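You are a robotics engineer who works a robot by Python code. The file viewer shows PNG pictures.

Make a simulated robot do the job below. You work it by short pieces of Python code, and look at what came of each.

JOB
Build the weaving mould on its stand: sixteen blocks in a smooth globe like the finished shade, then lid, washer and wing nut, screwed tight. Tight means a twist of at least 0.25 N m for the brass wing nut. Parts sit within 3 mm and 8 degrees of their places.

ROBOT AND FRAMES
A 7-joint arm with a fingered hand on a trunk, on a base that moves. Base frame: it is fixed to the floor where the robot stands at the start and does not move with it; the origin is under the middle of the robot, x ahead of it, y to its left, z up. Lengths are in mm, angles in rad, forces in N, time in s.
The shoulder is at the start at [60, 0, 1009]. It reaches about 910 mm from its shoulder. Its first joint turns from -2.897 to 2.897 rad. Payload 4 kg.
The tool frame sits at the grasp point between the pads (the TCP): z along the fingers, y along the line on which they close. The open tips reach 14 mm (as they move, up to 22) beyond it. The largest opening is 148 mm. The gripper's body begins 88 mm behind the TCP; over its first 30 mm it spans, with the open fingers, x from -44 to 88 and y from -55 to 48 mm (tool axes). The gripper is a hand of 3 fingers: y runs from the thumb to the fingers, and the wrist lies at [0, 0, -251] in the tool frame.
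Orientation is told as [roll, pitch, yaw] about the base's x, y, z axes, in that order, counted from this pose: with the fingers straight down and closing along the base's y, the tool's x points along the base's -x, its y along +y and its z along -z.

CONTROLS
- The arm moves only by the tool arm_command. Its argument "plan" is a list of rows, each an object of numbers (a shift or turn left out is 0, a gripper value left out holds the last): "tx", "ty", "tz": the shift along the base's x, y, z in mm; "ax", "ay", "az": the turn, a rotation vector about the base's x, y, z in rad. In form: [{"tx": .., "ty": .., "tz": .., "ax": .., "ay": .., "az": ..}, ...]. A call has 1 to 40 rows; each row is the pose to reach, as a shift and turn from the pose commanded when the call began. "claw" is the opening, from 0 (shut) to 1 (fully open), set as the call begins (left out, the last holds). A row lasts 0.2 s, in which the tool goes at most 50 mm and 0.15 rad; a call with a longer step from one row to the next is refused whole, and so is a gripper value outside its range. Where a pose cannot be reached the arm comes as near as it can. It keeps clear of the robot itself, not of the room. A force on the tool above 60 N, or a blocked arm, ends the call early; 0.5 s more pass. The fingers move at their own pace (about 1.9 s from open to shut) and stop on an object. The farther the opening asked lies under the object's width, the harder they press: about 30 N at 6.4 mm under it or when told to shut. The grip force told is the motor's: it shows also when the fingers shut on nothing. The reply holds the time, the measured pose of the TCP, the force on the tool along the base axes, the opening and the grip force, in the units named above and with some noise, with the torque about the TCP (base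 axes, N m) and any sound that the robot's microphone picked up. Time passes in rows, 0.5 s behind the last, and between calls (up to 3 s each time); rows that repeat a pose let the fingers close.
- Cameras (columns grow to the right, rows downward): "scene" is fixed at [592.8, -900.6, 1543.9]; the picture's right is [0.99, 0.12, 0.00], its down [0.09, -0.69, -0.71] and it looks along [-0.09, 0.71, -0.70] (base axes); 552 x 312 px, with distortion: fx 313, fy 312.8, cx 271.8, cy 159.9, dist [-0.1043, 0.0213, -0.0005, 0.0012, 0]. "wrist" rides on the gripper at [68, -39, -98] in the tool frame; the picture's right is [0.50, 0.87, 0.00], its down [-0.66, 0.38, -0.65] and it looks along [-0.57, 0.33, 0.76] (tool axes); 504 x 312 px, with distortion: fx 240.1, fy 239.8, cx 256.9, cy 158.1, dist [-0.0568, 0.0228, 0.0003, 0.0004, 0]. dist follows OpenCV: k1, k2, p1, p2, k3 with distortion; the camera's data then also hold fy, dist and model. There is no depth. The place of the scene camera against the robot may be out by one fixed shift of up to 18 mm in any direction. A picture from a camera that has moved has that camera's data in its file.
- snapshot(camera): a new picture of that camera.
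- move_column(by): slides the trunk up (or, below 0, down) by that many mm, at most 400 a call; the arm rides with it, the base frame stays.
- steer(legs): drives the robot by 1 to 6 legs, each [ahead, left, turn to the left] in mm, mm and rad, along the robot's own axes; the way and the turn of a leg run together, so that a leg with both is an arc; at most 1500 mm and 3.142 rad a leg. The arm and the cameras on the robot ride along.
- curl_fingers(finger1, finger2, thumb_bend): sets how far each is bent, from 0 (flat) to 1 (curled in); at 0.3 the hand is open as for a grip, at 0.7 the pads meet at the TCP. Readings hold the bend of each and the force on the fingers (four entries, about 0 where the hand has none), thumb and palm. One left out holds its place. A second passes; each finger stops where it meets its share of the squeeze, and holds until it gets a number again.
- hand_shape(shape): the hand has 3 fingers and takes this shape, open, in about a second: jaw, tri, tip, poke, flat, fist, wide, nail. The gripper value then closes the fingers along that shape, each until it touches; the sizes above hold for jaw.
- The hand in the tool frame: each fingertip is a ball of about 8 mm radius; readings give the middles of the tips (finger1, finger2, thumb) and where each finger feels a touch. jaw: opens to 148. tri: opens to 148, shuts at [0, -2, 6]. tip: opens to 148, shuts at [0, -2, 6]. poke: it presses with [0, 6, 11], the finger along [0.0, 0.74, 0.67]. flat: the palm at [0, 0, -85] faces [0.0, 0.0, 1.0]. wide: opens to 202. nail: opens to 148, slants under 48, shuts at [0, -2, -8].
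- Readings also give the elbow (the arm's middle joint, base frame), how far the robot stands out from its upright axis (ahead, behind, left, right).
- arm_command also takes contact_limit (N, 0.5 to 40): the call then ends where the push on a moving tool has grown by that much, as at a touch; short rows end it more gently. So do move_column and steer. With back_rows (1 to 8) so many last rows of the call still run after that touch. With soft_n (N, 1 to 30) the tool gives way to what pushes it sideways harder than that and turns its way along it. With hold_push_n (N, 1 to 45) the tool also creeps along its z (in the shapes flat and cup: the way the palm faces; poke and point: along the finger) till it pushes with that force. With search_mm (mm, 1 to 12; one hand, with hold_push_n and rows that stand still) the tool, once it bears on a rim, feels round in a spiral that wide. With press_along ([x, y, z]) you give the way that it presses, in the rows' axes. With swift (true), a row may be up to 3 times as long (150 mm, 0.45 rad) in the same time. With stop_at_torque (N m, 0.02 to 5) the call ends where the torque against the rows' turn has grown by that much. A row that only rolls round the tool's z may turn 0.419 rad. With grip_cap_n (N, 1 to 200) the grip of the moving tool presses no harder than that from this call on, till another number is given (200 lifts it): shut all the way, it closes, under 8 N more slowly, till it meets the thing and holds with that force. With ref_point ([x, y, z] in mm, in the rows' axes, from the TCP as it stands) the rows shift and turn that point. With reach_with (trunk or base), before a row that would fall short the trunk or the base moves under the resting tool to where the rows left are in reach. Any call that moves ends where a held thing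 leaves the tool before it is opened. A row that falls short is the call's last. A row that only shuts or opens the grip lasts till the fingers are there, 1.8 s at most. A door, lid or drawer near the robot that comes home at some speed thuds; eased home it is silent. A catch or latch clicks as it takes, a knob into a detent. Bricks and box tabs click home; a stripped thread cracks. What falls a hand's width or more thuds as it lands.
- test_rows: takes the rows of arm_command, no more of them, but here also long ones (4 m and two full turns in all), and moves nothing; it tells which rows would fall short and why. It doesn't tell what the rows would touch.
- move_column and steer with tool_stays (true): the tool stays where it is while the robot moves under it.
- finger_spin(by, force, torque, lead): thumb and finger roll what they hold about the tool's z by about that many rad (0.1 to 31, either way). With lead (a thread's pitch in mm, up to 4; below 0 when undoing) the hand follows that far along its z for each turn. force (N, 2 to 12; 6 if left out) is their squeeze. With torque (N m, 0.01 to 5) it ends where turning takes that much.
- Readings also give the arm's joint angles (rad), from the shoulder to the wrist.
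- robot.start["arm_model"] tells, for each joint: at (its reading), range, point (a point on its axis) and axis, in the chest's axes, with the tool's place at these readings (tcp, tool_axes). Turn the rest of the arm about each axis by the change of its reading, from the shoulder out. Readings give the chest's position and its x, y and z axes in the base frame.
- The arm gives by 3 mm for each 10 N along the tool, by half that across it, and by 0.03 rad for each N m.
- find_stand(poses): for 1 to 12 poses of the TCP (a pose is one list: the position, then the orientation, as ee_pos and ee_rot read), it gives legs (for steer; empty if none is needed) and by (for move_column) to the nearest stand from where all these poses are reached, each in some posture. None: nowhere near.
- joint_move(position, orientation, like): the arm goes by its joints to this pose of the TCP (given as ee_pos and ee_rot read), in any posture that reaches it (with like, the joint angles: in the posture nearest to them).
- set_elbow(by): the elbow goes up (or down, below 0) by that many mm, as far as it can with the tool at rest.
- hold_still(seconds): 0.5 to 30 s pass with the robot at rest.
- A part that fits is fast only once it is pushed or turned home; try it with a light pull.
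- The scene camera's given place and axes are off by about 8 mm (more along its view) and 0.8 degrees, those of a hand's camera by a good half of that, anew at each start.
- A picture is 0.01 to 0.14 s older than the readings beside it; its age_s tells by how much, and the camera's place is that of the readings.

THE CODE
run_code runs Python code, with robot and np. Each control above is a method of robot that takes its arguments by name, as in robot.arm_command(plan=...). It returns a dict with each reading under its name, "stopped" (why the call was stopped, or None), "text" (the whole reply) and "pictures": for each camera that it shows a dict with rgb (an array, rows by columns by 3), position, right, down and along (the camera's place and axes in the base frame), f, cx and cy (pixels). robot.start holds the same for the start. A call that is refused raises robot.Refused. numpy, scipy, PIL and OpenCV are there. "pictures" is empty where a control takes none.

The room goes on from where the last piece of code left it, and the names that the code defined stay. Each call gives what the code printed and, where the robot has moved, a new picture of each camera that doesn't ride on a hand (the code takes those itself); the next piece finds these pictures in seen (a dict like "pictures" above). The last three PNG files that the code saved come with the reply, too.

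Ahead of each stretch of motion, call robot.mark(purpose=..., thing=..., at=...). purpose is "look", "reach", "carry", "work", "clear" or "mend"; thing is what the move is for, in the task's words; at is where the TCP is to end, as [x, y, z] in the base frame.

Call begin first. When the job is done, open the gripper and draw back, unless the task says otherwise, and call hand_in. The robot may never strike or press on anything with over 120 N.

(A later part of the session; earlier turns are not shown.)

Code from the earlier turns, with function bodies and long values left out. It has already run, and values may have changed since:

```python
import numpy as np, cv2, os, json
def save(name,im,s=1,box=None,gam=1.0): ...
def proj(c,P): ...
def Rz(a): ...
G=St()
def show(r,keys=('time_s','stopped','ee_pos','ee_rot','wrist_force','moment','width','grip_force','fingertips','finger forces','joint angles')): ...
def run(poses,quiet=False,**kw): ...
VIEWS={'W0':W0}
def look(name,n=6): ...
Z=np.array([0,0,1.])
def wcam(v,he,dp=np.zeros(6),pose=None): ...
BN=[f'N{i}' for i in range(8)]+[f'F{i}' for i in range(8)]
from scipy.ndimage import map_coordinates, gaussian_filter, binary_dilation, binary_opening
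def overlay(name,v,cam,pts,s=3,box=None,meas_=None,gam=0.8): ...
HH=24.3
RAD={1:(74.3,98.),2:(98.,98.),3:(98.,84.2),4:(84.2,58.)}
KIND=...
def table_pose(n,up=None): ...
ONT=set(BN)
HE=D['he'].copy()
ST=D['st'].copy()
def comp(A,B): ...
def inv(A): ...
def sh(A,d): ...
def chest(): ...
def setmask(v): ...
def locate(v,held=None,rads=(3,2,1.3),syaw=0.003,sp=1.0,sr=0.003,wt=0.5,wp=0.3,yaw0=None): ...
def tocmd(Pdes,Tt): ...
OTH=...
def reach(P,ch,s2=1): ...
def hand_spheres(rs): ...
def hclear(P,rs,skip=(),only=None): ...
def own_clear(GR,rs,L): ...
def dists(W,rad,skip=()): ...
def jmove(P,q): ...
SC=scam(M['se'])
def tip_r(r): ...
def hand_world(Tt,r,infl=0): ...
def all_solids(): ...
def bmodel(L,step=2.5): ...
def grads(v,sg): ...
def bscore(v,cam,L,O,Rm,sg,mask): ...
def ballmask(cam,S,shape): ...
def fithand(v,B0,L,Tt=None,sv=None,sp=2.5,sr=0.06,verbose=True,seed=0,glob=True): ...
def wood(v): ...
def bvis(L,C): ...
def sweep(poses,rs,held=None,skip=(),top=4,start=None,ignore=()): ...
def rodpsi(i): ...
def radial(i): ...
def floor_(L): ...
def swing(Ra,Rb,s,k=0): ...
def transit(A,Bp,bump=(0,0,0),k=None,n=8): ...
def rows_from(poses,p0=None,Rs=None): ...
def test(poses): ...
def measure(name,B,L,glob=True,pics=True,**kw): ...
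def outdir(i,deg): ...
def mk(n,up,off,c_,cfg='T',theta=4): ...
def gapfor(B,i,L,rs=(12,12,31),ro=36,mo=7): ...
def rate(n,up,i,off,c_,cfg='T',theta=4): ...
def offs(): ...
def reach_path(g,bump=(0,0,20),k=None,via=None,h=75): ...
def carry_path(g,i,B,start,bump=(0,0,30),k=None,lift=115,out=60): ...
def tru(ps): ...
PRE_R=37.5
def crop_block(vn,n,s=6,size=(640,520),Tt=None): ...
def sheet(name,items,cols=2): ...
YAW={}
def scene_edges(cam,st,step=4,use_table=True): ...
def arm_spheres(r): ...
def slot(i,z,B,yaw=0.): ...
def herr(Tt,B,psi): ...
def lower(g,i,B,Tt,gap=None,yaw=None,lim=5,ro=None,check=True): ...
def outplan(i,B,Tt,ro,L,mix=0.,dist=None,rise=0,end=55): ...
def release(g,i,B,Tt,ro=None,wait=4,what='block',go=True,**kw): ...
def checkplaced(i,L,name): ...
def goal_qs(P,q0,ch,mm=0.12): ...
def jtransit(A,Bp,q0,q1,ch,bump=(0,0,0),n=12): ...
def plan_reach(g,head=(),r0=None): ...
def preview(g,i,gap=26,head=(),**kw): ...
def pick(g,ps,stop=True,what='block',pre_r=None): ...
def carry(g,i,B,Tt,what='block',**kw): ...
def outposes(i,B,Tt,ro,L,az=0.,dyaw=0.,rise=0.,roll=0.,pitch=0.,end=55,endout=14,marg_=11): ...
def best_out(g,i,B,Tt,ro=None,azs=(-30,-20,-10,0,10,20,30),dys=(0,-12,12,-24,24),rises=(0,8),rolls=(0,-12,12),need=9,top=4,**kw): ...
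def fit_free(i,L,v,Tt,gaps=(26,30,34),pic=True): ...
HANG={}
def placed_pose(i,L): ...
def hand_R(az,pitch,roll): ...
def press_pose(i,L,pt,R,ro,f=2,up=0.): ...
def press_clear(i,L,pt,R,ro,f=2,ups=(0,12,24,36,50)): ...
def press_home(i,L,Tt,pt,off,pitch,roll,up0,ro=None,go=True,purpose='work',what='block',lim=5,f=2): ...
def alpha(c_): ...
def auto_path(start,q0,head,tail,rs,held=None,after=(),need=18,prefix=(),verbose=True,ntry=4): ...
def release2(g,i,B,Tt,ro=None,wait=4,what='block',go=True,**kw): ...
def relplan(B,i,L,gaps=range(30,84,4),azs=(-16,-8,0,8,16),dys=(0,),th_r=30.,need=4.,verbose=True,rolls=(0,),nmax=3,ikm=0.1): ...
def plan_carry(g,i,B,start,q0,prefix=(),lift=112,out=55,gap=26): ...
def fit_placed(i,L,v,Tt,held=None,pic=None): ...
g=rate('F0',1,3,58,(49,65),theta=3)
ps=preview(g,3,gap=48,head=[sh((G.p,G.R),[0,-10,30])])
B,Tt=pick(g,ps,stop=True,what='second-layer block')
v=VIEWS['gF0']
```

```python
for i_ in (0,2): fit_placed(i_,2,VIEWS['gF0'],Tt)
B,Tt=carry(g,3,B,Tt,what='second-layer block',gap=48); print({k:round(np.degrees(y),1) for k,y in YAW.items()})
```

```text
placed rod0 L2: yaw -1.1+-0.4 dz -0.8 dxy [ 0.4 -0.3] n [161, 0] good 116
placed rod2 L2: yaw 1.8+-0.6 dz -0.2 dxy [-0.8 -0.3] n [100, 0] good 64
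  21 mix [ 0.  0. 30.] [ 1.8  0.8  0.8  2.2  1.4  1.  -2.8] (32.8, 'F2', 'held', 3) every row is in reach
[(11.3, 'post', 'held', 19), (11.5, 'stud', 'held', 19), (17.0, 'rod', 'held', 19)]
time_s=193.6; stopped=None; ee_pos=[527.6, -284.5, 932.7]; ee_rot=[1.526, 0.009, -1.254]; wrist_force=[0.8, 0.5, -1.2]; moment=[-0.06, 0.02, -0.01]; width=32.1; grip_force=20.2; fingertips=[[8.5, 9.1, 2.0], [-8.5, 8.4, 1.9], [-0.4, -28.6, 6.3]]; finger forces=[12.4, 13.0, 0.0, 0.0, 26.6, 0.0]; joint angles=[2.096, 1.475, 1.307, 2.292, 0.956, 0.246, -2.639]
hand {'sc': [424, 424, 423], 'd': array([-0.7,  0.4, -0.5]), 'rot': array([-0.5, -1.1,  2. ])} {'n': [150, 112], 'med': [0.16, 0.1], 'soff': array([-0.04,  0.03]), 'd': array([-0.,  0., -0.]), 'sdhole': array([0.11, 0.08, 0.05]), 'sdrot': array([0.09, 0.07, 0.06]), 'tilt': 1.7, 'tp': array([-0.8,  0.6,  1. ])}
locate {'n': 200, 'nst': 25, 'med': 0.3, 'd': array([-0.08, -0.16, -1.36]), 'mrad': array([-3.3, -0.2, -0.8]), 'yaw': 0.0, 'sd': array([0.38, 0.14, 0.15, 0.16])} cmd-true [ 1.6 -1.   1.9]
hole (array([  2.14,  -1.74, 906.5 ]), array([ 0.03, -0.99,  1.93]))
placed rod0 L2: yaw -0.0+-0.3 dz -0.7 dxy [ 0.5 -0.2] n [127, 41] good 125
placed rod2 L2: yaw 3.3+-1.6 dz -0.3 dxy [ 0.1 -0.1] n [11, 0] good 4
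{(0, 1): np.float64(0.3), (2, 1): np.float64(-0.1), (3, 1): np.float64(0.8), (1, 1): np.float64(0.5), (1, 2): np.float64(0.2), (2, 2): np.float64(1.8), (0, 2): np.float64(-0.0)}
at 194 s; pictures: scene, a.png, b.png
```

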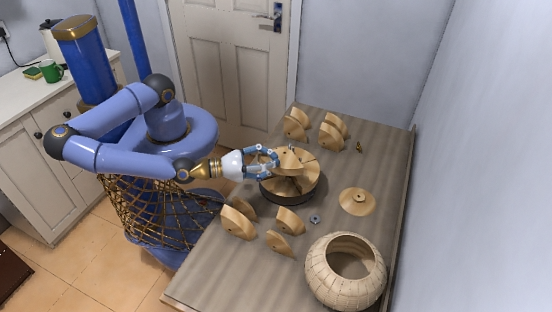

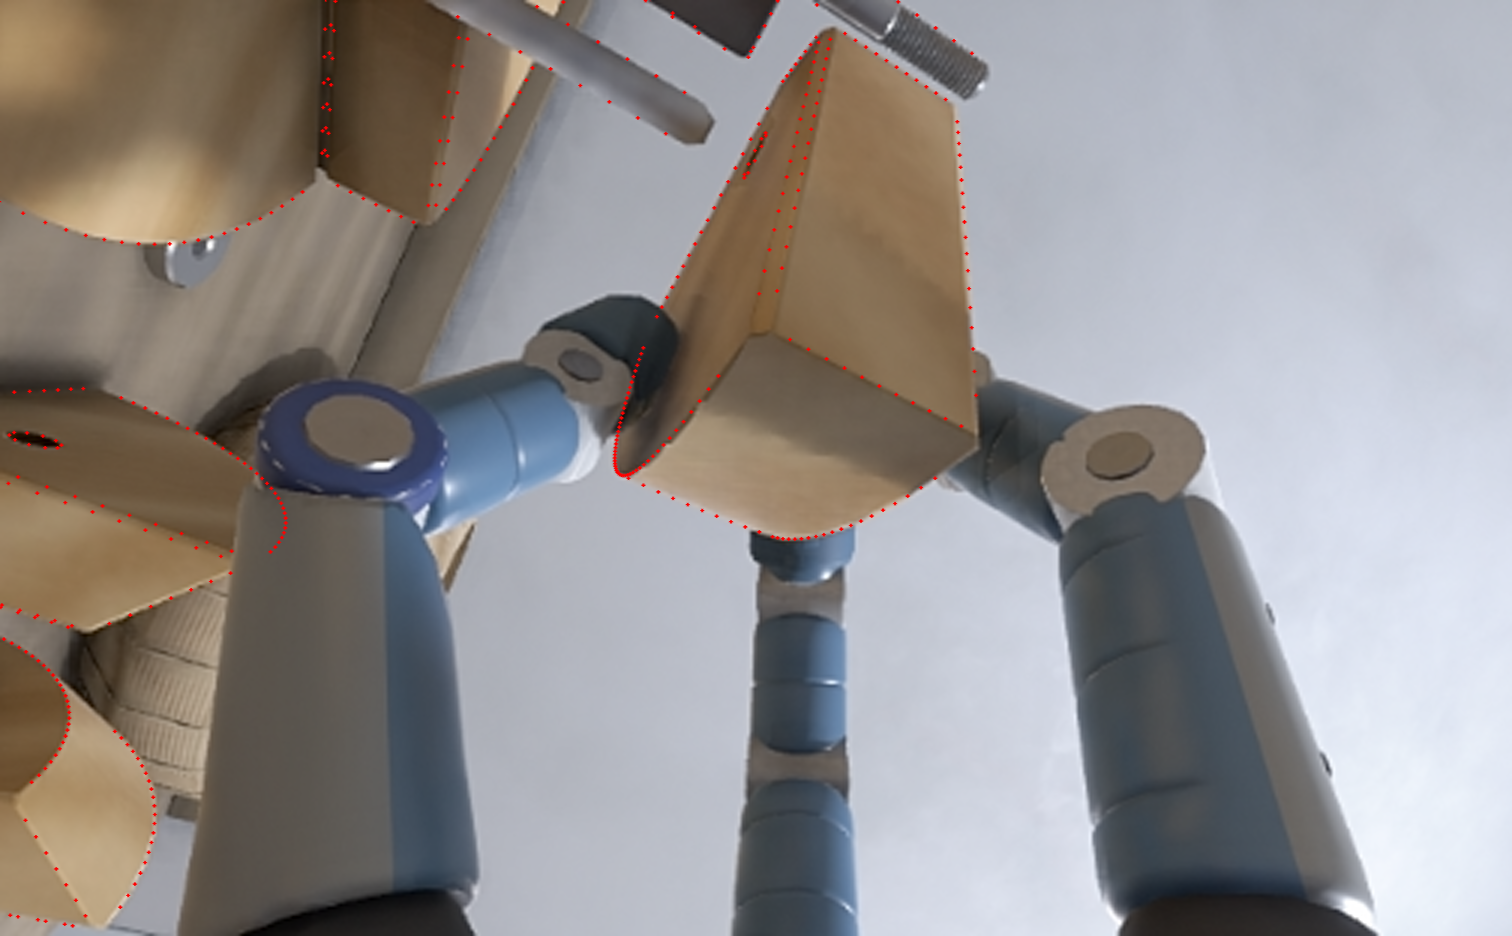

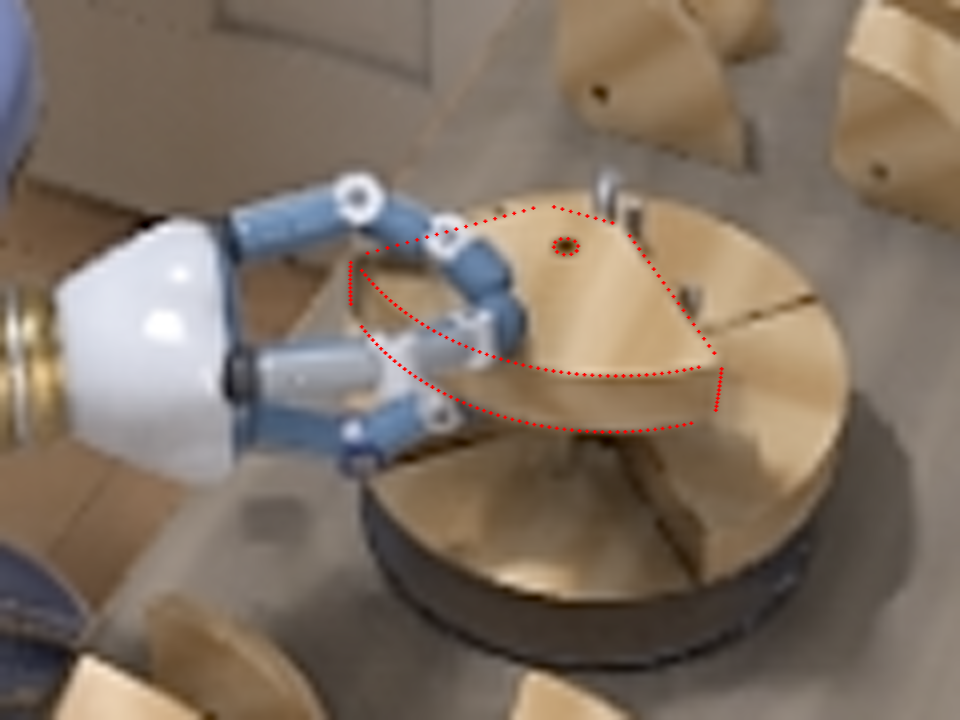

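```python
sv=VIEWS['rF4']['sv']; im=sv['rgb'].astype(float).mean(2)
dn=Rz(rodpsi(2)+np.pi/4)[:,0]; nrm=Rz(rodpsi(3)+np.pi/4)[:,0]
for nm_,sg in (('near',1),('left',-1)):
    for r0,r1 in ((35,55),(55,75),(75,93)):
        zz=np.arange(-14,44,0.5); pr=np.zeros(len(zz))
        for r_ in np.arange(r0,r1,1.):
            P=np.r_[ST[:2],floor_(2)]+dn*sg*r_+zz[:,None]*Z; uv=proj(SC,P); pr+=map_coordinates(im,[uv[:,1],uv[:,0]],order=3)
        pr/=(r1-r0); gr=np.gradient(pr); lo=(zz<10); hi=zz>17
        print(nm_,r0,'dark at',zz[lo][pr[lo].argmin()],'min',pr[lo].min().round(0),'low edge',zz[lo][gr[lo].argmin()],'top edge',zz[hi][gr[hi].argmax()])
v=VIEWS['rF4']; save('a.png',v['rgb'],5,(0,0,220,200)); save('b.png',VIEWS['hF0']['rgb'],5,(0,0,260,120))
```

```text
near 35 dark at 2.0 min 38.0 low edge -2.0 top edge 27.0
near 55 dark at 2.0 min 27.0 low edge -1.5 top edge 26.5
near 75 dark at 1.5 min 41.0 low edge -2.5 top edge 26.0
left 35 dark at 2.5 min 50.0 low edge -1.5 top edge 28.5
left 55 dark at 3.5 min 35.0 low edge -2.0 top edge 27.5
left 75 dark at 3.0 min 35.0 low edge -1.0 top edge 27.5
at 194 s; pictures: a.png, b.png
```

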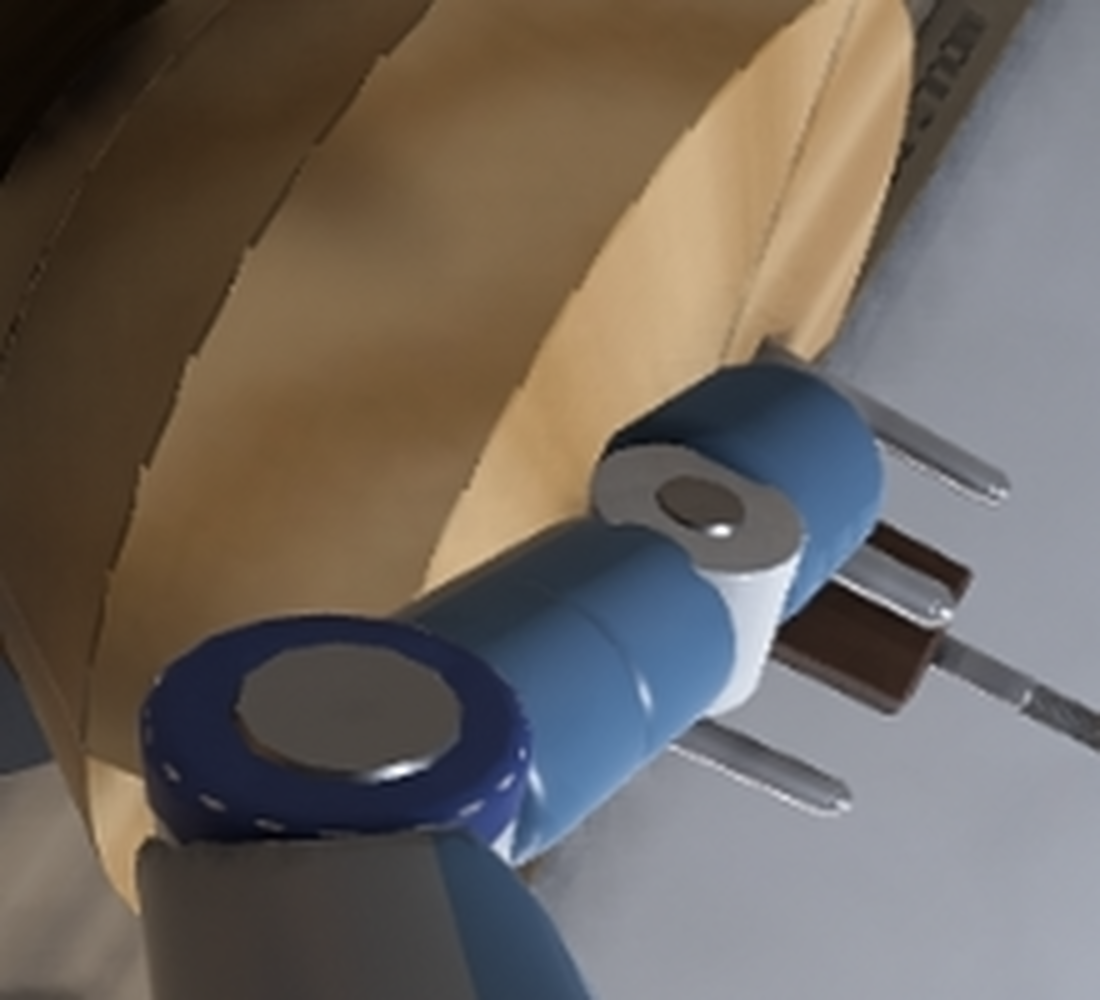

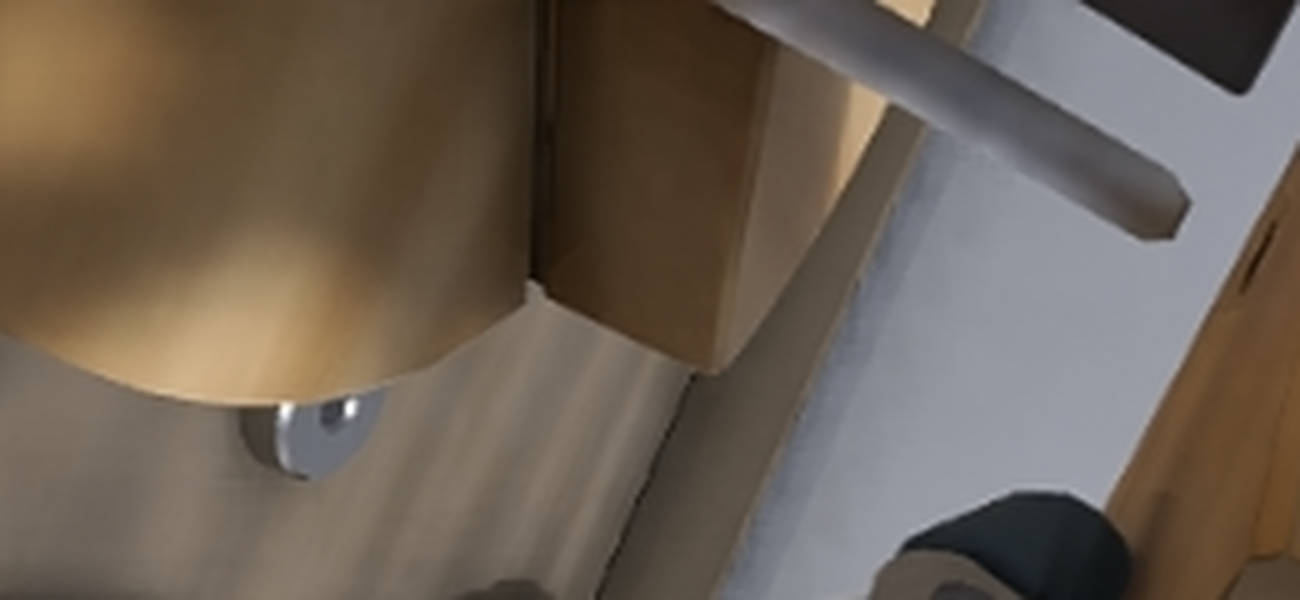

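```python
YAW[(2,2)]=np.radians(0.8)
rp=relplan(B,3,2,gaps=range(44,60,2),th_r=28.6,azs=(0,-8),dys=(0,-10),nmax=4,need=4.5)
gp,ro,fg,az,dy,roll=rp[1][:6]
B,Tt=lower(g,3,B,Tt,gap=gp,check=True,lim=7)
release2(g,3,B,Tt,ro=ro,az=az,dyaw=dy,end=45,go=False)
```

```text
(48, 54, 24.2, 0, -10, 0, [(5.2, 'P3L1', 'Th', 0), (7.8, 'N3', 'neck', 5)], np.float64(0.21))
(50, 57, 23.2, 0, -10, 0, [(5.6, 'P3L1', 'Th', 0), (9.8, 'N3', 'neck', 4)], np.float64(0.21))
(52, 60, 22.2, 0, -10, 0, [(6.0, 'P3L1', 'Th', 0), (11.8, 'N3', 'neck', 4)], np.float64(0.21))
(54, 66, 18.2, 0, -10, 0, [(4.9, 'P3L1', 'Th', 0), (13.8, 'N3', 'neck', 4)], np.float64(0.21))
gap 50 ('N3', 'neck') yaw 0.4 every row is in reach
time_s=195.8; stopped=None; ee_pos=[529.3, -286.5, 893.4]; ee_rot=[1.539, 0.018, -1.276]; wrist_force=[-0.5, 0.1, -0.6]; moment=[-0.03, 0.0, 0.02]; width=32.0; grip_force=20.2; fingertips=[[8.5, 9.1, 2.0], [-8.5, 8.4, 1.9], [-0.4, -28.6, 6.3]]; finger forces=[12.6, 13.1, 0.0, 0.0, 26.8, 0.0]; joint angles=[2.107, 1.634, 1.257, 2.269, 0.787, 0.19, -2.604]
hand {'sc': None, 'd': array([ 0.1, -0.1, -0.1]), 'rot': array([ 0. , -0. ,  0.3])} {'n': [153, 115], 'med': [0.16, 0.14], 'soff': array([-0.02, -0.02]), 'd': array([-0.,  0.,  0.]), 'sdhole': array([0.11, 0.08, 0.06]), 'sdrot': array([0.09, 0.07, 0.07]), 'tilt': 1.7, 'tp': array([-0.3, -0.2,  1.1])}
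locate {'n': 261, 'nst': 37, 'med': 0.3, 'd': array([-0.69,  1.2 , -0.59]), 'mrad': array([-1.6, -0.3, -1. ]), 'yaw': 0.02, 'sd': array([0.23, 0.1 , 0.15, 0.15])} cmd-true [ 1.   0.1 -0.4]
hole (array([  0.41,   0.67, 868.14]), array([-0.4 , -0.08,  0.91])) gap 52.3
31.0 [(8.0, 'P3L1', 'Th', 0), (12.0, 'N3', 'palm', 5), (24.9, 'P2L2', 'Th', 0)] [(11.7, 'P3L2', 'Th', 0)] every row is in reach
NOT MOVED
at 196 s; pictures: scene, a.png, b.png
```

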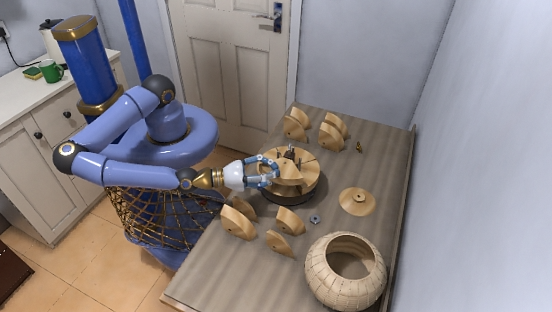

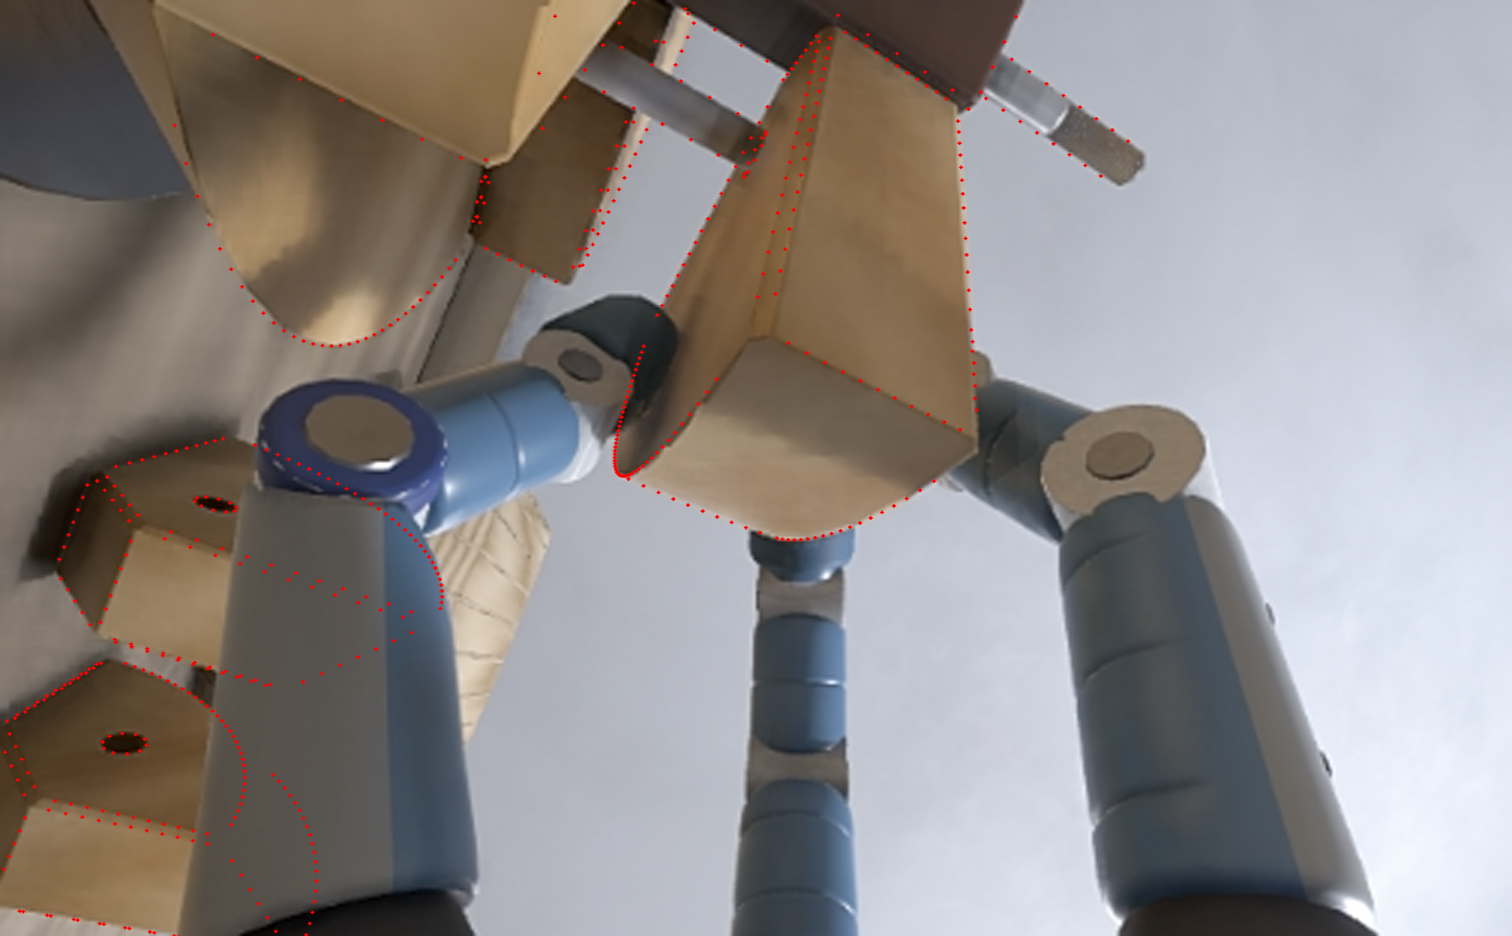

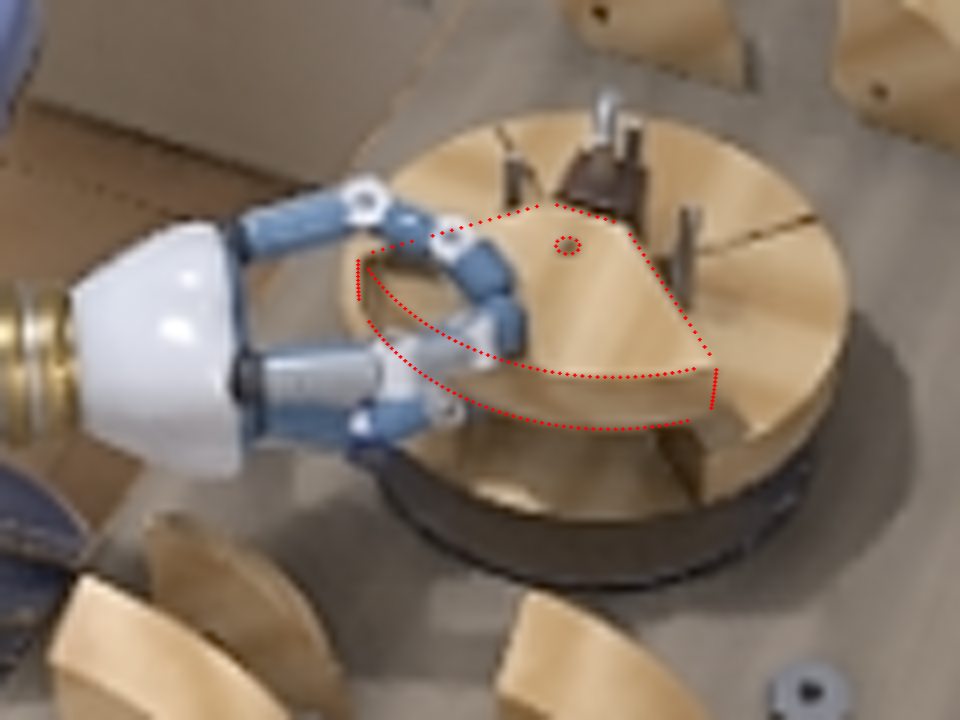

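```python
Tt2=release2(g,3,B,Tt,ro=61,wait=6,az=0,dyaw=-10,end=45,what='second-layer block')
if Tt2 is not None: Tt=Tt2
```

```text
31.0 [(6.0, 'P3L1', 'Th', 0), (12.0, 'N3', 'palm', 5), (24.8, 'P2L2', 'Th', 0)] [(11.6, 'P3L2', 'Th', 0)] every row is in reach
time_s=200.7; stopped=None; ee_pos=[516.8, -328.5, 937.1]; ee_rot=[1.538, 0.02, -1.453]; wrist_force=[0.2, -0.3, 0.3]; moment=[-0.01, 0.0, -0.01]; width=106.8; grip_force=0.0; fingertips=[[53.1, 30.0, 6.1], [-53.2, 30.1, 6.1], [0.2, -60.6, 6.2]]; finger forces=[0.0, 0.1, 0.0, 0.1, 0.1, 0.0]; joint angles=[2.217, 1.709, 1.428, 2.342, 0.812, -0.033, -2.56]
[]
rod3 L2: yaw -1.4 gap -0.6+-0.5 dxy [ 0.1 -0.1] droop -0.0 side 0.3 n [114, 26] good 105
placed rod3 L2: yaw -1.3+-0.4 dz -0.3 dxy [ 0.1 -0.1] n [120, 27] good 105
at 201 s; pictures: scene, a.png, b.png
```

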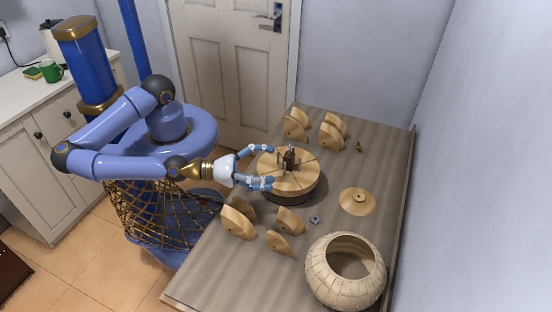

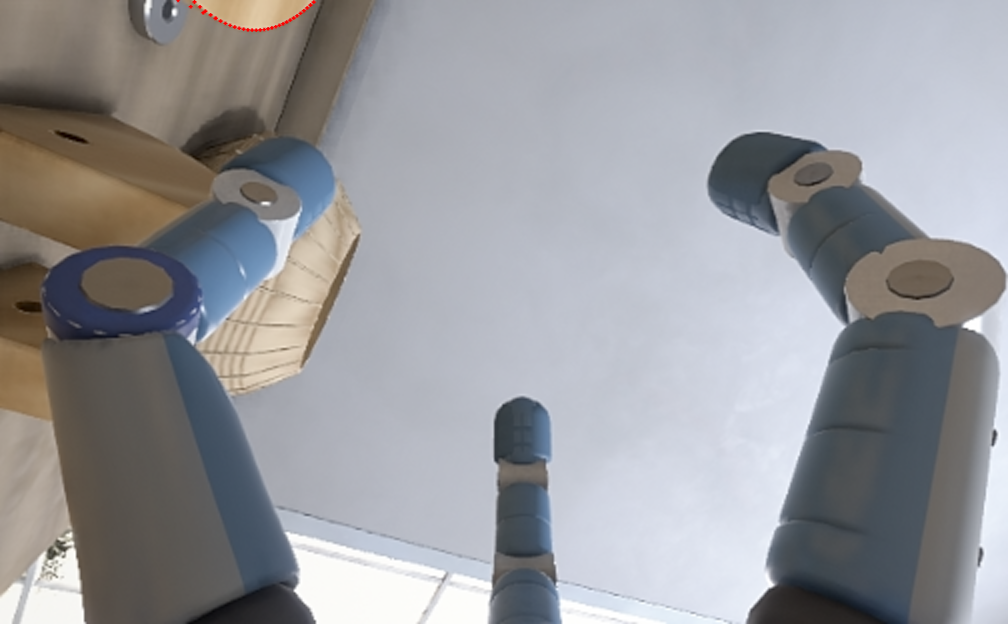

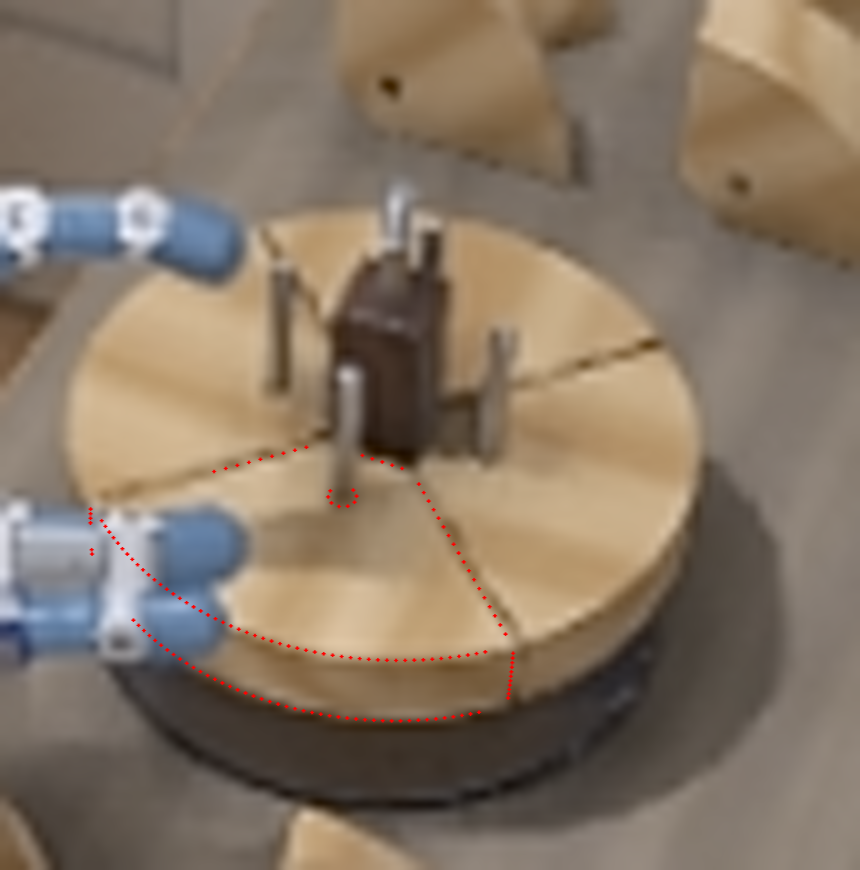

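```python
for c_ in ((41,60),(38,63),(44,59)):
    print(c_,alpha(c_))
    for off in (40,48,56): rate('N2',-1,2,off,c_,theta=2.5)
for off in (80,85,90): rate('F5',-1,0,off,(39,60),theta=2.5)
for off in (35,45,55): rate('N5',1,3,off,(41,60),theta=2.5)
for off in (35,45,55): rate('F6',-1,1,off,(41,60),theta=2.5)
print(ST[4]-floor_(3))
```

```text
(41, 60) (np.float64(20.5), np.float64(38.4))
N2 L3 rod2 off40 T (41, 60) m [ 6. 20. 26.] own 3.4 pick (13.4, 'N3', 'Th') gap 36.0 ('P2L2', 'Th') (27.8, 'rod', 'F2') IK 0.94 0.09 0.06
N2 L3 rod2 off48 T (41, 60) m [ 5. 21. 26.] own 3.4 pick (12.6, 'N3', 'Th') gap 36.0 ('P2L2', 'Th') (26.5, 'rod', 'F2') IK 0.8 0.2 0.18
N2 L3 rod2 off56 T (41, 60) m [ 3. 22. 26.] own 3.4 pick (11.4, 'N3', 'Th') gap 38.0 ('P2L2', 'Th') (26.3, 'rod', 'F2') IK 0.68 0.32 0.3
(38, 63) (np.float64(26.2), np.float64(40.1))
N2 L3 rod2 off40 T (38, 63) m [ 6. 18. 26.] own 3.4 pick (14.1, 'N3', 'Th') gap 34.0 ('P2L2', 'Th') (29.4, 'rod', 'F2') IK 0.93 0.1 0.07
N2 L3 rod2 off48 T (38, 63) m [ 5. 20. 26.] own 3.4 pick (13.5, 'N3', 'Th') gap 36.0 ('P2L2', 'Th') (28.9, 'rod', 'F2') IK 0.79 0.21 0.19
N2 L3 rod2 off56 T (38, 63) m [ 3. 21. 26.] own 3.4 pick (12.4, 'N3', 'Th') gap 38.0 ('P2L2', 'Th') (28.6, 'rod', 'F2') IK 0.67 0.33 0.31
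(44, 59) (np.float64(15.8), np.float64(38.9))
N2 L3 rod2 off40 T (44, 59) m [ 5. 19. 26.] own 3.4 pick (13.7, 'N3', 'Th') gap 36.0 ('P2L2', 'Th') (27.4, 'rod', 'F2') IK 0.95 0.08 0.05
N2 L3 rod2 off48 T (44, 59) m [ 4. 21. 26.] own 3.4 pick (12.8, 'N3', 'Th') gap 36.0 ('P2L2', 'Th') (26.2, 'rod', 'F2') IK 0.81 0.19 0.17
N2 L3 rod2 off56 T (44, 59) m [ 2. 21. 26.] own 3.4 pick (11.5, 'N3', 'Th') gap 38.0 ('P2L2', 'Th') (26.1, 'rod', 'F2') IK 0.69 0.31 0.29
F5 L3 rod0 off80 T (39, 60) m [ 2. 17. 28.] own 3.4 pick (3.6, 'F6', 'Th') gap 44.0 ('P0L2', 'Th') (27.1, 'rod', 'F2') IK 0.7 0.2 0.21
F5 L3 rod0 off85 T (39, 60) m [ 1. 17. 28.] own 3.4 pick (2.8, 'F6', 'Th') gap 44.0 ('P0L2', 'Th') (26.7, 'rod', 'F2') IK 0.64 0.37 0.37
F5 L3 rod0 off90 T (39, 60) m [ 1. 16. 28.] own 3.4 pick (0.3, 'F6', 'Th') gap 44.0 ('P1L2', 'Th') (26.2, 'rod', 'F2') IK 0.58 0.51 0.51
N5 L3 rod3 off35 T (41, 60) m [19.  7. 26.] own 3.4 pick (14.3, 'N6', 'F1') gap 34.0 ('P3L2', 'Th') (27.8, 'rod', 'F1') IK 0.92 0.61 0.59
N5 L3 rod3 off45 T (41, 60) m [21.  5. 26.] own 3.4 pick (10.9, 'N6', 'F1') gap 36.0 ('P3L2', 'Th') (27.0, 'rod', 'F1') IK 0.85 0.44 0.42
N5 L3 rod3 off55 T (41, 60) m [22.  4. 26.] own 3.4 pick (8.7, 'N6', 'F1') gap 38.0 ('P3L2', 'Th') (26.5, 'rod', 'F1') IK 0.7 0.28 0.26
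F6 L3 rod1 off35 T (41, 60) m [ 7. 19. 26.] own 3.4 pick (3.0, 'F5', 'F2') gap 36.0 ('P1L2', 'Th') (28.1, 'rod', 'Th') IK 0.45 0.6 0.58
F6 L3 rod1 off45 T (41, 60) m [ 5. 21. 26.] own 3.4 pick (4.8, 'F5', 'F2') gap 36.0 ('N5', 'cam') (27.0, 'rod', 'F2') IK 0.84 0.43 0.41
F6 L3 rod1 off55 T (41, 60) m [ 4. 22. 26.] own 3.4 pick (8.1, 'F5', 'F2') gap 38.0 ('P1L2', 'Th') (26.5, 'rod', 'F2') IK 1.09 0.28 0.26
53.26372969831243
at 201 s; pictures: none, as the robot has not moved
```

```python
PAIR=np.array([[7,8.5,2.],[-7,8.5,2.]])
def mk3(n,up,off,c_,theta,dth=3):
    """pair shut beforehand; theta = tilt once squeezed, c_ = thumb contact in the '-' frame"""
    L=KIND[n][0]; beta=45+off if up<0 else 45-off; c_=tuple(c_) if up<0 else (c_[1],c_[0]); e=np.array([np.cos(np.radians(beta)),np.sin(np.radians(beta)),0])
    def P(th,rt,rb):
        te=np.radians(th); zt_=-(np.cos(te)*e+np.sin(te)*Z); dd=np.sin(te)*e-np.cos(te)*Z; y=-dd
        return np.array([c_[0],c_[1],-rb])-rt*dd-6*zt_,np.c_[np.cross(y,zt_),y,zt_]
    te=np.radians(theta); rl=(37.8-4*np.sin(te))/np.cos(te)-8.5; rt=40.7/np.cos(np.radians(theta-dth))-4.5
    GR=P(theta,rl,5.2); GT=P(theta-dth,rt,6.3); Pb=table_pose(n,up)
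    return dict(n=n,up=up,L=L,beta=beta,GR=GR,GT=GT,rs=[10,10,rl],rt=rt,pk=comp(Pb,GT),e=Pb[1]@e,cfg='T',c=c_,theta=theta,off=off)
def mingap(B,i,L,rs,need=2.5,mo=7):
    S,nm=hand_spheres(rs)
    for gp in np.arange(10,80,1.):
        P=slot(i,floor_(L)+gp,B); d=dists(S[:,:3]@P[1].T+P[0],S[:,3]); b_=[k for k in d if d[k].min()<(mo if k in BN or k in OTH or k in('table','shade') else need) and k not in('rod','post','stud')]
        if not b_: return gp,(lim if gp>10 else None)
        lim=(b_[0],str(nm[d[b_[0]].argmin()]))
    return 99,lim
def rate3(n,up,i,off,c_,theta,ch=None,verbose=True):
    g=mk3(n,up,off,c_,theta); L=g['L']; had=n in ONT; ONT.discard(n); ch=ch or chest(); B=inv(g['GR'])
    tp=PAIR@g['GR'][1].T+g['GR'][0]; m=[min(RAD[L][1]-np.hypot(*q[:2]),q[0],q[1]) for q in tp]; hm=min(np.hypot(*(q[:2]-HH)) for q in tp)
    cl=hclear(g['pk'],[9,9,50]); gp,lim=mingap(B,i,L,g['rs']); P=slot(i,floor_(L)+gp,B); rd=[x for x in sweep([P],g['rs'],top=30) if x[1] in('rod','post','stud')][0]
    iks=[reach(Q,ch)[0] for Q in (g['pk'],P,slot(i,ST[4]+12,B))]; g['gap']=gp; g['sum']=(min(m),hm,cl[0],gp,rd[0],min(iks))
    if verbose: print(n,f'L{L} rod{i} off{off} th{theta}',c_,'a',alpha(c_)[0],'m',np.round(m,0),'hole',round(hm),'own',round(own_clear(g['GT'],[9,9,g['rt']],L),1),'pick',cl,'gap',gp,lim,rd[:3],'IK',np.round(iks,2))
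    if had: ONT.add(n)
    return g
for th in (12,18):
    for off in (45,52,60): rate3('N2',-1,2,off,(43,61),th)
for th in (12,18):
    for off in (65,72,80): rate3('F5',-1,0,off,(43,58),th)
for off in (30,45): rate3('N5',1,3,off,(43,61),18); rate3('F6',-1,1,off,(43,61),18)
```

```text
N2 L3 rod2 off45 th12 (43, 61) a 18.5 m [ 9. 18.] hole 34 own 2.2 pick (12.5, 'N3', 'Th') gap 28.0 ('P2L2', 'Th') (20.1, 'rod', 'F2') IK [0.94 0.13 0.11]
N2 L3 rod2 off52 th12 (43, 61) a 18.5 m [ 8. 18.] hole 33 own 2.2 pick (12.4, 'N3', 'Th') gap 28.0 ('P2L2', 'Th') (18.9, 'rod', 'F2') IK [0.83 0.23 0.21]
N2 L3 rod2 off60 th12 (43, 61) a 18.5 m [ 7. 18.] hole 33 own 2.2 pick (12.1, 'N3', 'Th') gap 30.0 ('P2L2', 'Th') (17.9, 'rod', 'F2') IK [0.72 0.34 0.33]
N2 L3 rod2 off45 th18 (43, 61) a 18.5 m [12. 21.] hole 30 own 0.5 pick (15.0, 'N3', 'Th') gap 23.0 ('P2L2', 'Th') (15.6, 'rod', 'F2') IK [0.97 0.12 0.11]
N2 L3 rod2 off52 th18 (43, 61) a 18.5 m [11. 21.] hole 30 own 0.5 pick (15.0, 'N3', 'Th') gap 24.0 ('P2L2', 'Th') (14.0, 'rod', 'F2') IK [0.9  0.22 0.21]
N2 L3 rod2 off60 th18 (43, 61) a 18.5 m [10. 21.] hole 30 own 0.5 pick (15.0, 'N3', 'Th') gap 25.0 ('P2L2', 'Th') (12.2, 'rod', 'F2') IK [0.79 0.33 0.32]
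F5 L3 rod0 off65 th12 (43, 58) a 16.4 m [ 9. 21.] hole 30 own 2.2 pick (8.7, 'F6', 'Th') gap 33.0 ('P0L2', 'Th') (15.9, 'rod', 'F2') IK [ 0.91 -9.   -9.  ]
F5 L3 rod0 off72 th12 (43, 58) a 16.4 m [ 8. 21.] hole 30 own 2.2 pick (7.8, 'F6', 'Th') gap 35.0 ('P0L2', 'Th') (16.1, 'rod', 'F2') IK [ 0.79 -9.   -0.07]
F5 L3 rod0 off80 th12 (43, 58) a 16.4 m [ 7. 21.] hole 30 own 2.2 pick (6.8, 'F6', 'Th') gap 36.0 ('P0L2', 'Th') (15.9, 'rod', 'F2') IK [0.67 0.29 0.29]
F5 L3 rod0 off65 th18 (43, 58) a 16.4 m [11. 23.] hole 27 own 0.5 pick (13.2, 'F6', 'Th') gap 27.0 ('P0L2', 'Th') (9.3, 'rod', 'F2') IK [ 0.87 -9.   -9.  ]
F5 L3 rod0 off72 th18 (43, 58) a 16.4 m [10. 23.] hole 27 own 0.5 pick (12.2, 'F6', 'Th') gap 28.0 ('P0L2', 'Th') (8.8, 'rod', 'F2') IK [0.76 0.07 0.06]
F5 L3 rod0 off80 th18 (43, 58) a 16.4 m [ 8. 22.] hole 28 own 0.5 pick (11.2, 'F6', 'Th') gap 30.0 ('P0L2', 'Th') (9.5, 'rod', 'F2') IK [0.65 0.35 0.34]
N5 L3 rod3 off30 th18 (43, 61) a 18.5 m [20. 15.] hole 31 own 0.5 pick (12.6, 'N6', 'F1') gap 22.0 ('P3L2', 'Th') (18.3, 'rod', 'F1') IK [0.66 0.65 0.65]
F6 L3 rod1 off30 th18 (43, 61) a 18.5 m [15. 20.] hole 31 own 0.5 pick (0.4, 'F5', 'F2') gap 22.0 ('P1L2', 'Th') (18.3, 'rod', 'F2') IK [0.54 0.65 0.64]
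N5 L3 rod3 off45 th18 (43, 61) a 18.5 m [21. 12.] hole 30 own 0.5 pick (10.3, 'N6', 'F1') gap 23.0 ('P3L2', 'Th') (15.6, 'rod', 'F1') IK [0.97 0.42 0.41]
F6 L3 rod1 off45 th18 (43, 61) a 18.5 m [12. 21.] hole 30 own 0.5 pick (-1.8, 'F5', 'F2') gap 23.0 ('P1L2', 'Th') (15.6, 'rod', 'F2') IK [1.03 0.41 0.41]
at 201 s; pictures: none, as the robot has not moved
```

```python
def plan_reach(g,head=(),r0=None):
    cur=(G.p.copy(),G.R.copy()); pk=sh(g['pk'],offs()); a_=g['e']+Z; a_/=np.linalg.norm(a_); g['a']=a_; d0=g.get('pre',48)
    return auto_path(cur,np.array(G.r['joint angles']),list(head),[sh(pk,a_*(d0+42)),sh(pk,a_*d0)],[r0 or g.get('r0',PRE_R)]*3,after=[pk])
g=rate3('N2',-1,2,52,(43,61),18); g['r0']=50; g['pre']=52
ps=preview(g,2,gap=24,head=[sh((G.p,G.R),[-3,-12,20])])
print(sweep(tru(ps)[:5],[61]*3,top=3,start=Tt),sweep(tru(ps),[50]*3,top=3,start=Tt)); print(np.array([p for p,R in ps]).round(0))
nb=table_pose('N2',-1)[1][:,2]
print(sweep([sh(g['pk'],g['a']*d_+nb*3.5) for d_ in (52,36,22,10,0)],[9,9,50],top=3))
```

```text
N2 L3 rod2 off52 th18 (43, 61) a 18.5 m [11. 21.] hole 30 own 0.5 pick (15.0, 'N3', 'Th') gap 24.0 ('P2L2', 'Th') (14.0, 'rod', 'F2') IK [0.9  0.22 0.21]
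  23 mix [0. 0. 0.] [ 1.8  1.   1.4  1.6  2.4 -1.3 -1.7] (23.3, 'N2', 'Th', 6) every row is in reach
  28 mix [0. 0. 0.] [ 2.1  0.6  1.2  2.5  1.1  0.9 -2.5] (29.1, 'rod', 'held', 9) every row is in reach
[(28.1, 'N3', 'Th', 4), (39.9, 'P3L2', 'Th', 0), (42.8, 'F3', 'Th', 1)] [(19.9, 'N2', 'F2', 22), (29.5, 'N3', 'Th', 6), (42.8, 'F3', 'Th', 2)]
[[ 515. -337.  951.]
 [ 514. -349.  951.]
 [ 513. -359.  944.]
 [ 511. -368.  937.]
 [ 508. -377.  930.]
 [ 505. -386.  923.]
 [ 502. -394.  917.]
 [ 497. -401.  911.]
 [ 493. -409.  906.]
 [ 488. -415.  902.]
 [ 482. -421.  898.]
 [ 477. -426.  895.]
 [ 471. -430.  893.]
 [ 465. -434.  891.]
 [ 459. -437.  891.]
 [ 454. -439.  892.]
 [ 448. -440.  893.]
 [ 443. -440.  896.]
 [ 439. -439.  900.]
 [ 434. -438.  906.]
 [ 431. -435.  907.]
 [ 432. -435.  885.]
 [ 433. -436.  871.]]
[(3.5, 'N2', 'F1', 3), (18.5, 'N3', 'Th', 4), (42.3, 'table', 'F2', 4)]
at 201 s; pictures: scene
```

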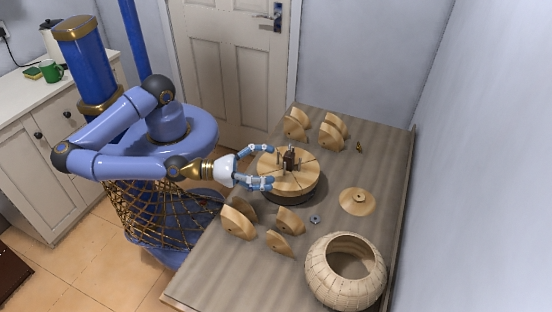

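```python
def curl(**kw):
    r=robot.curl_fingers(**kw); G.r=r; G.log.append({k:v for k,v in r.items() if k!='pictures'}); show(r); print('bend',r['bend'],'touch',r.get('touch')); return r
def pre3(g,ps,what='block'):
    robot.mark(purpose='reach',thing=what,at=g['pk'][0].tolist())
    r=run(ps,quiet=True,claw=(2*g['r0']-16)/148)
    if r['stopped']: show(r); return None
    curl(finger1=0.7,finger2=0.7)
    v=look('p'+g['n'],4); setmask(v); Tt,yw,info,pw=locate(v,wt=1,rads=(4,2.5,1.3)); print('pre',info,'cmd-true',(G.p-Tt[0]).round(1),'tips now',v['r']['fingertips']); G.off=G.p-Tt[0]
    overlay('a.png',v,wcam(v,HE,pose=Tt),pw,2); return Tt
import os
for f_ in ('b.png','c.png'):
    if os.path.exists(f_): os.remove(f_)
Tt=pre3(g,ps,'third-layer block')
```

```text
time_s=207.0; stopped=None; ee_pos=[433.6, -436.1, 872.3]; ee_rot=[-0.261, 0.123, 2.861]; wrist_force=[-0.2, -0.9, 0.0]; moment=[0.0, 0.02, -0.04]; width=52.3; grip_force=0.0; fingertips=[[23.3, 13.1, 10.0], [-23.6, 12.5, 10.0], [0.5, -49.7, 5.8]]; finger forces=[0.1, 0.1, 0.0, 0.0, 0.0, 0.0]; joint angles=[1.796, 1.115, 1.415, 1.641, 2.286, -1.276, -1.597]
bend [0.59, 0.59, 0.47] touch None
pre {'n': 151, 'nst': 0, 'med': 0.1, 'd': array([-0.44,  0.44, -0.54]), 'mrad': array([-3.5,  2.8,  2.6]), 'yaw': 0.0, 'sd': array([0.23, 0.11, 0.21, 0.17])} cmd-true [-0.2  0.4 -0.4] tips now [[23.3, 13.1, 10.0], [-23.6, 12.5, 10.0], [0.5, -49.7, 5.8]]
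at 207 s; pictures: scene, a.png
```

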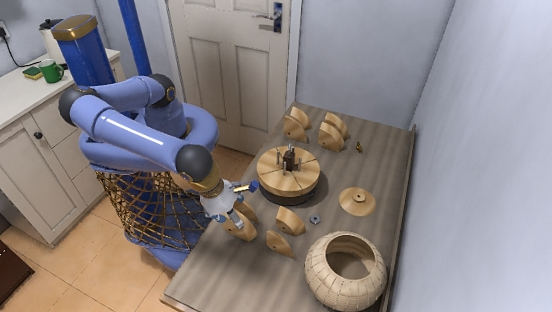

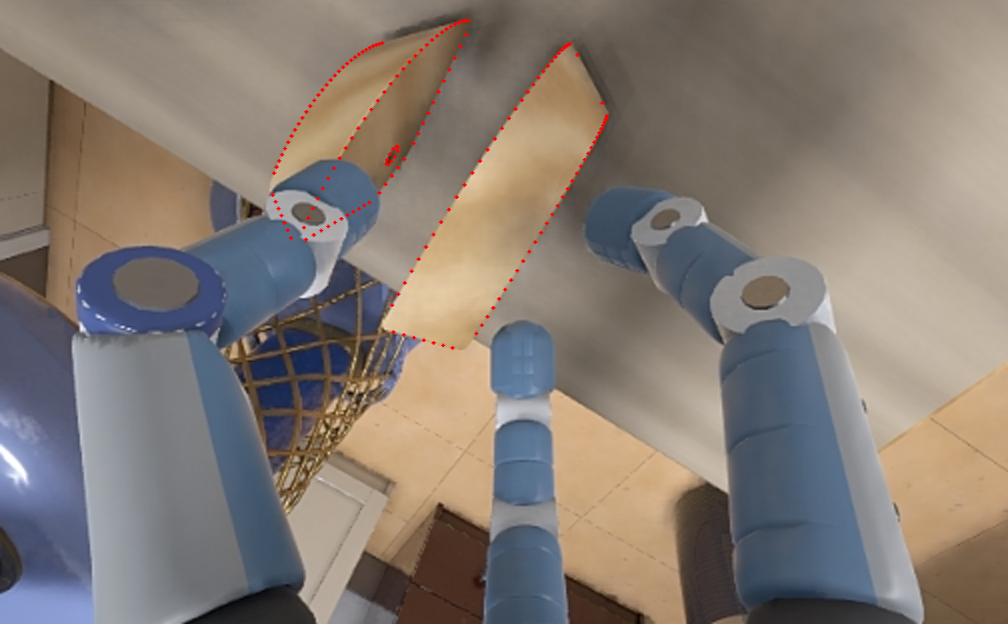

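```python
v=look('pN2b',2); r=v['r']; print(r['time_s'],r['fingertips'],r['bend'],r['finger forces'],r['grip_force']); save('a.png',v['rgb'],2)
```

```text
207.0 [[23.3, 13.1, 10.0], [-23.6, 12.5, 10.0], [0.5, -49.7, 5.8]] [0.59, 0.59, 0.47] [0.1, 0.1, 0.0, 0.0, 0.0, 0.0] 0.0
at 207 s; pictures: a.png
```

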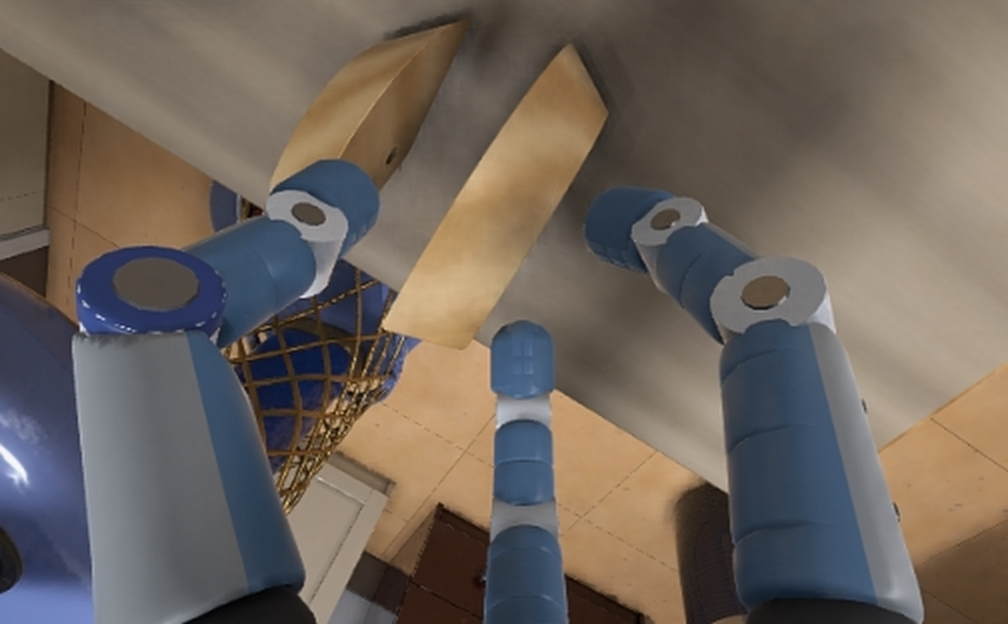

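```python
def down3(g,Tt,end=1.8):
    pk=tocmd(g['pk'],Tt); nb=table_pose(g['n'],g['up'])[1][:,2]
    ps=[sh(pk,g['a']*d_+nb*o_) for d_,o_ in ((42,3),(29,4.2),(17,4.2),(8,3.8),(2,2.8),(0,end))]
    r=run(ps); print('bend',r['bend'],'touch',r.get('touch')); return r
r=down3(g,Tt)
v=look('q'+g['n'],4); setmask(v); Tt,yw,info,pw=locate(v,wt=1); print(info); overlay('a.png',v,wcam(v,HE,pose=Tt),pw,2)
Pb=table_pose('N2',-1); print(((np.array(r['fingertips'])@Tt[1].T+Tt[0]-Pb[0])@Pb[1]).round(1))
```

```text
time_s=208.5; stopped=None; ee_pos=[434.6, -438.7, 818.3]; ee_rot=[-0.272, 0.124, 2.858]; wrist_force=[-0.5, 0.1, -0.1]; moment=[-0.01, 0.01, -0.03]; width=39.7; grip_force=0.1; fingertips=[[7.6, 3.8, 5.1], [-6.7, 4.4, 6.5], [0.5, -49.7, 5.8]]; finger forces=[0.0, 0.0, 0.0, 0.0, 0.0, 0.0]; joint angles=[1.78, 1.192, 1.34, 1.662, 2.222, -1.192, -1.602]
bend [0.7, 0.7, 0.47] touch None
{'n': 133, 'nst': 0, 'med': 0.23, 'd': array([ 0.08, -0.42,  0.03]), 'mrad': array([6.5, 0.9, 1.5]), 'yaw': 0.0, 'sd': array([0.14, 0.08, 0.16, 0.17])}
[[ 51.4  51.6  35.9]
 [ 37.4  48.4  36. ]
 [ 42.8  64.6 -15.8]]
at 209 s; pictures: scene, a.png
```

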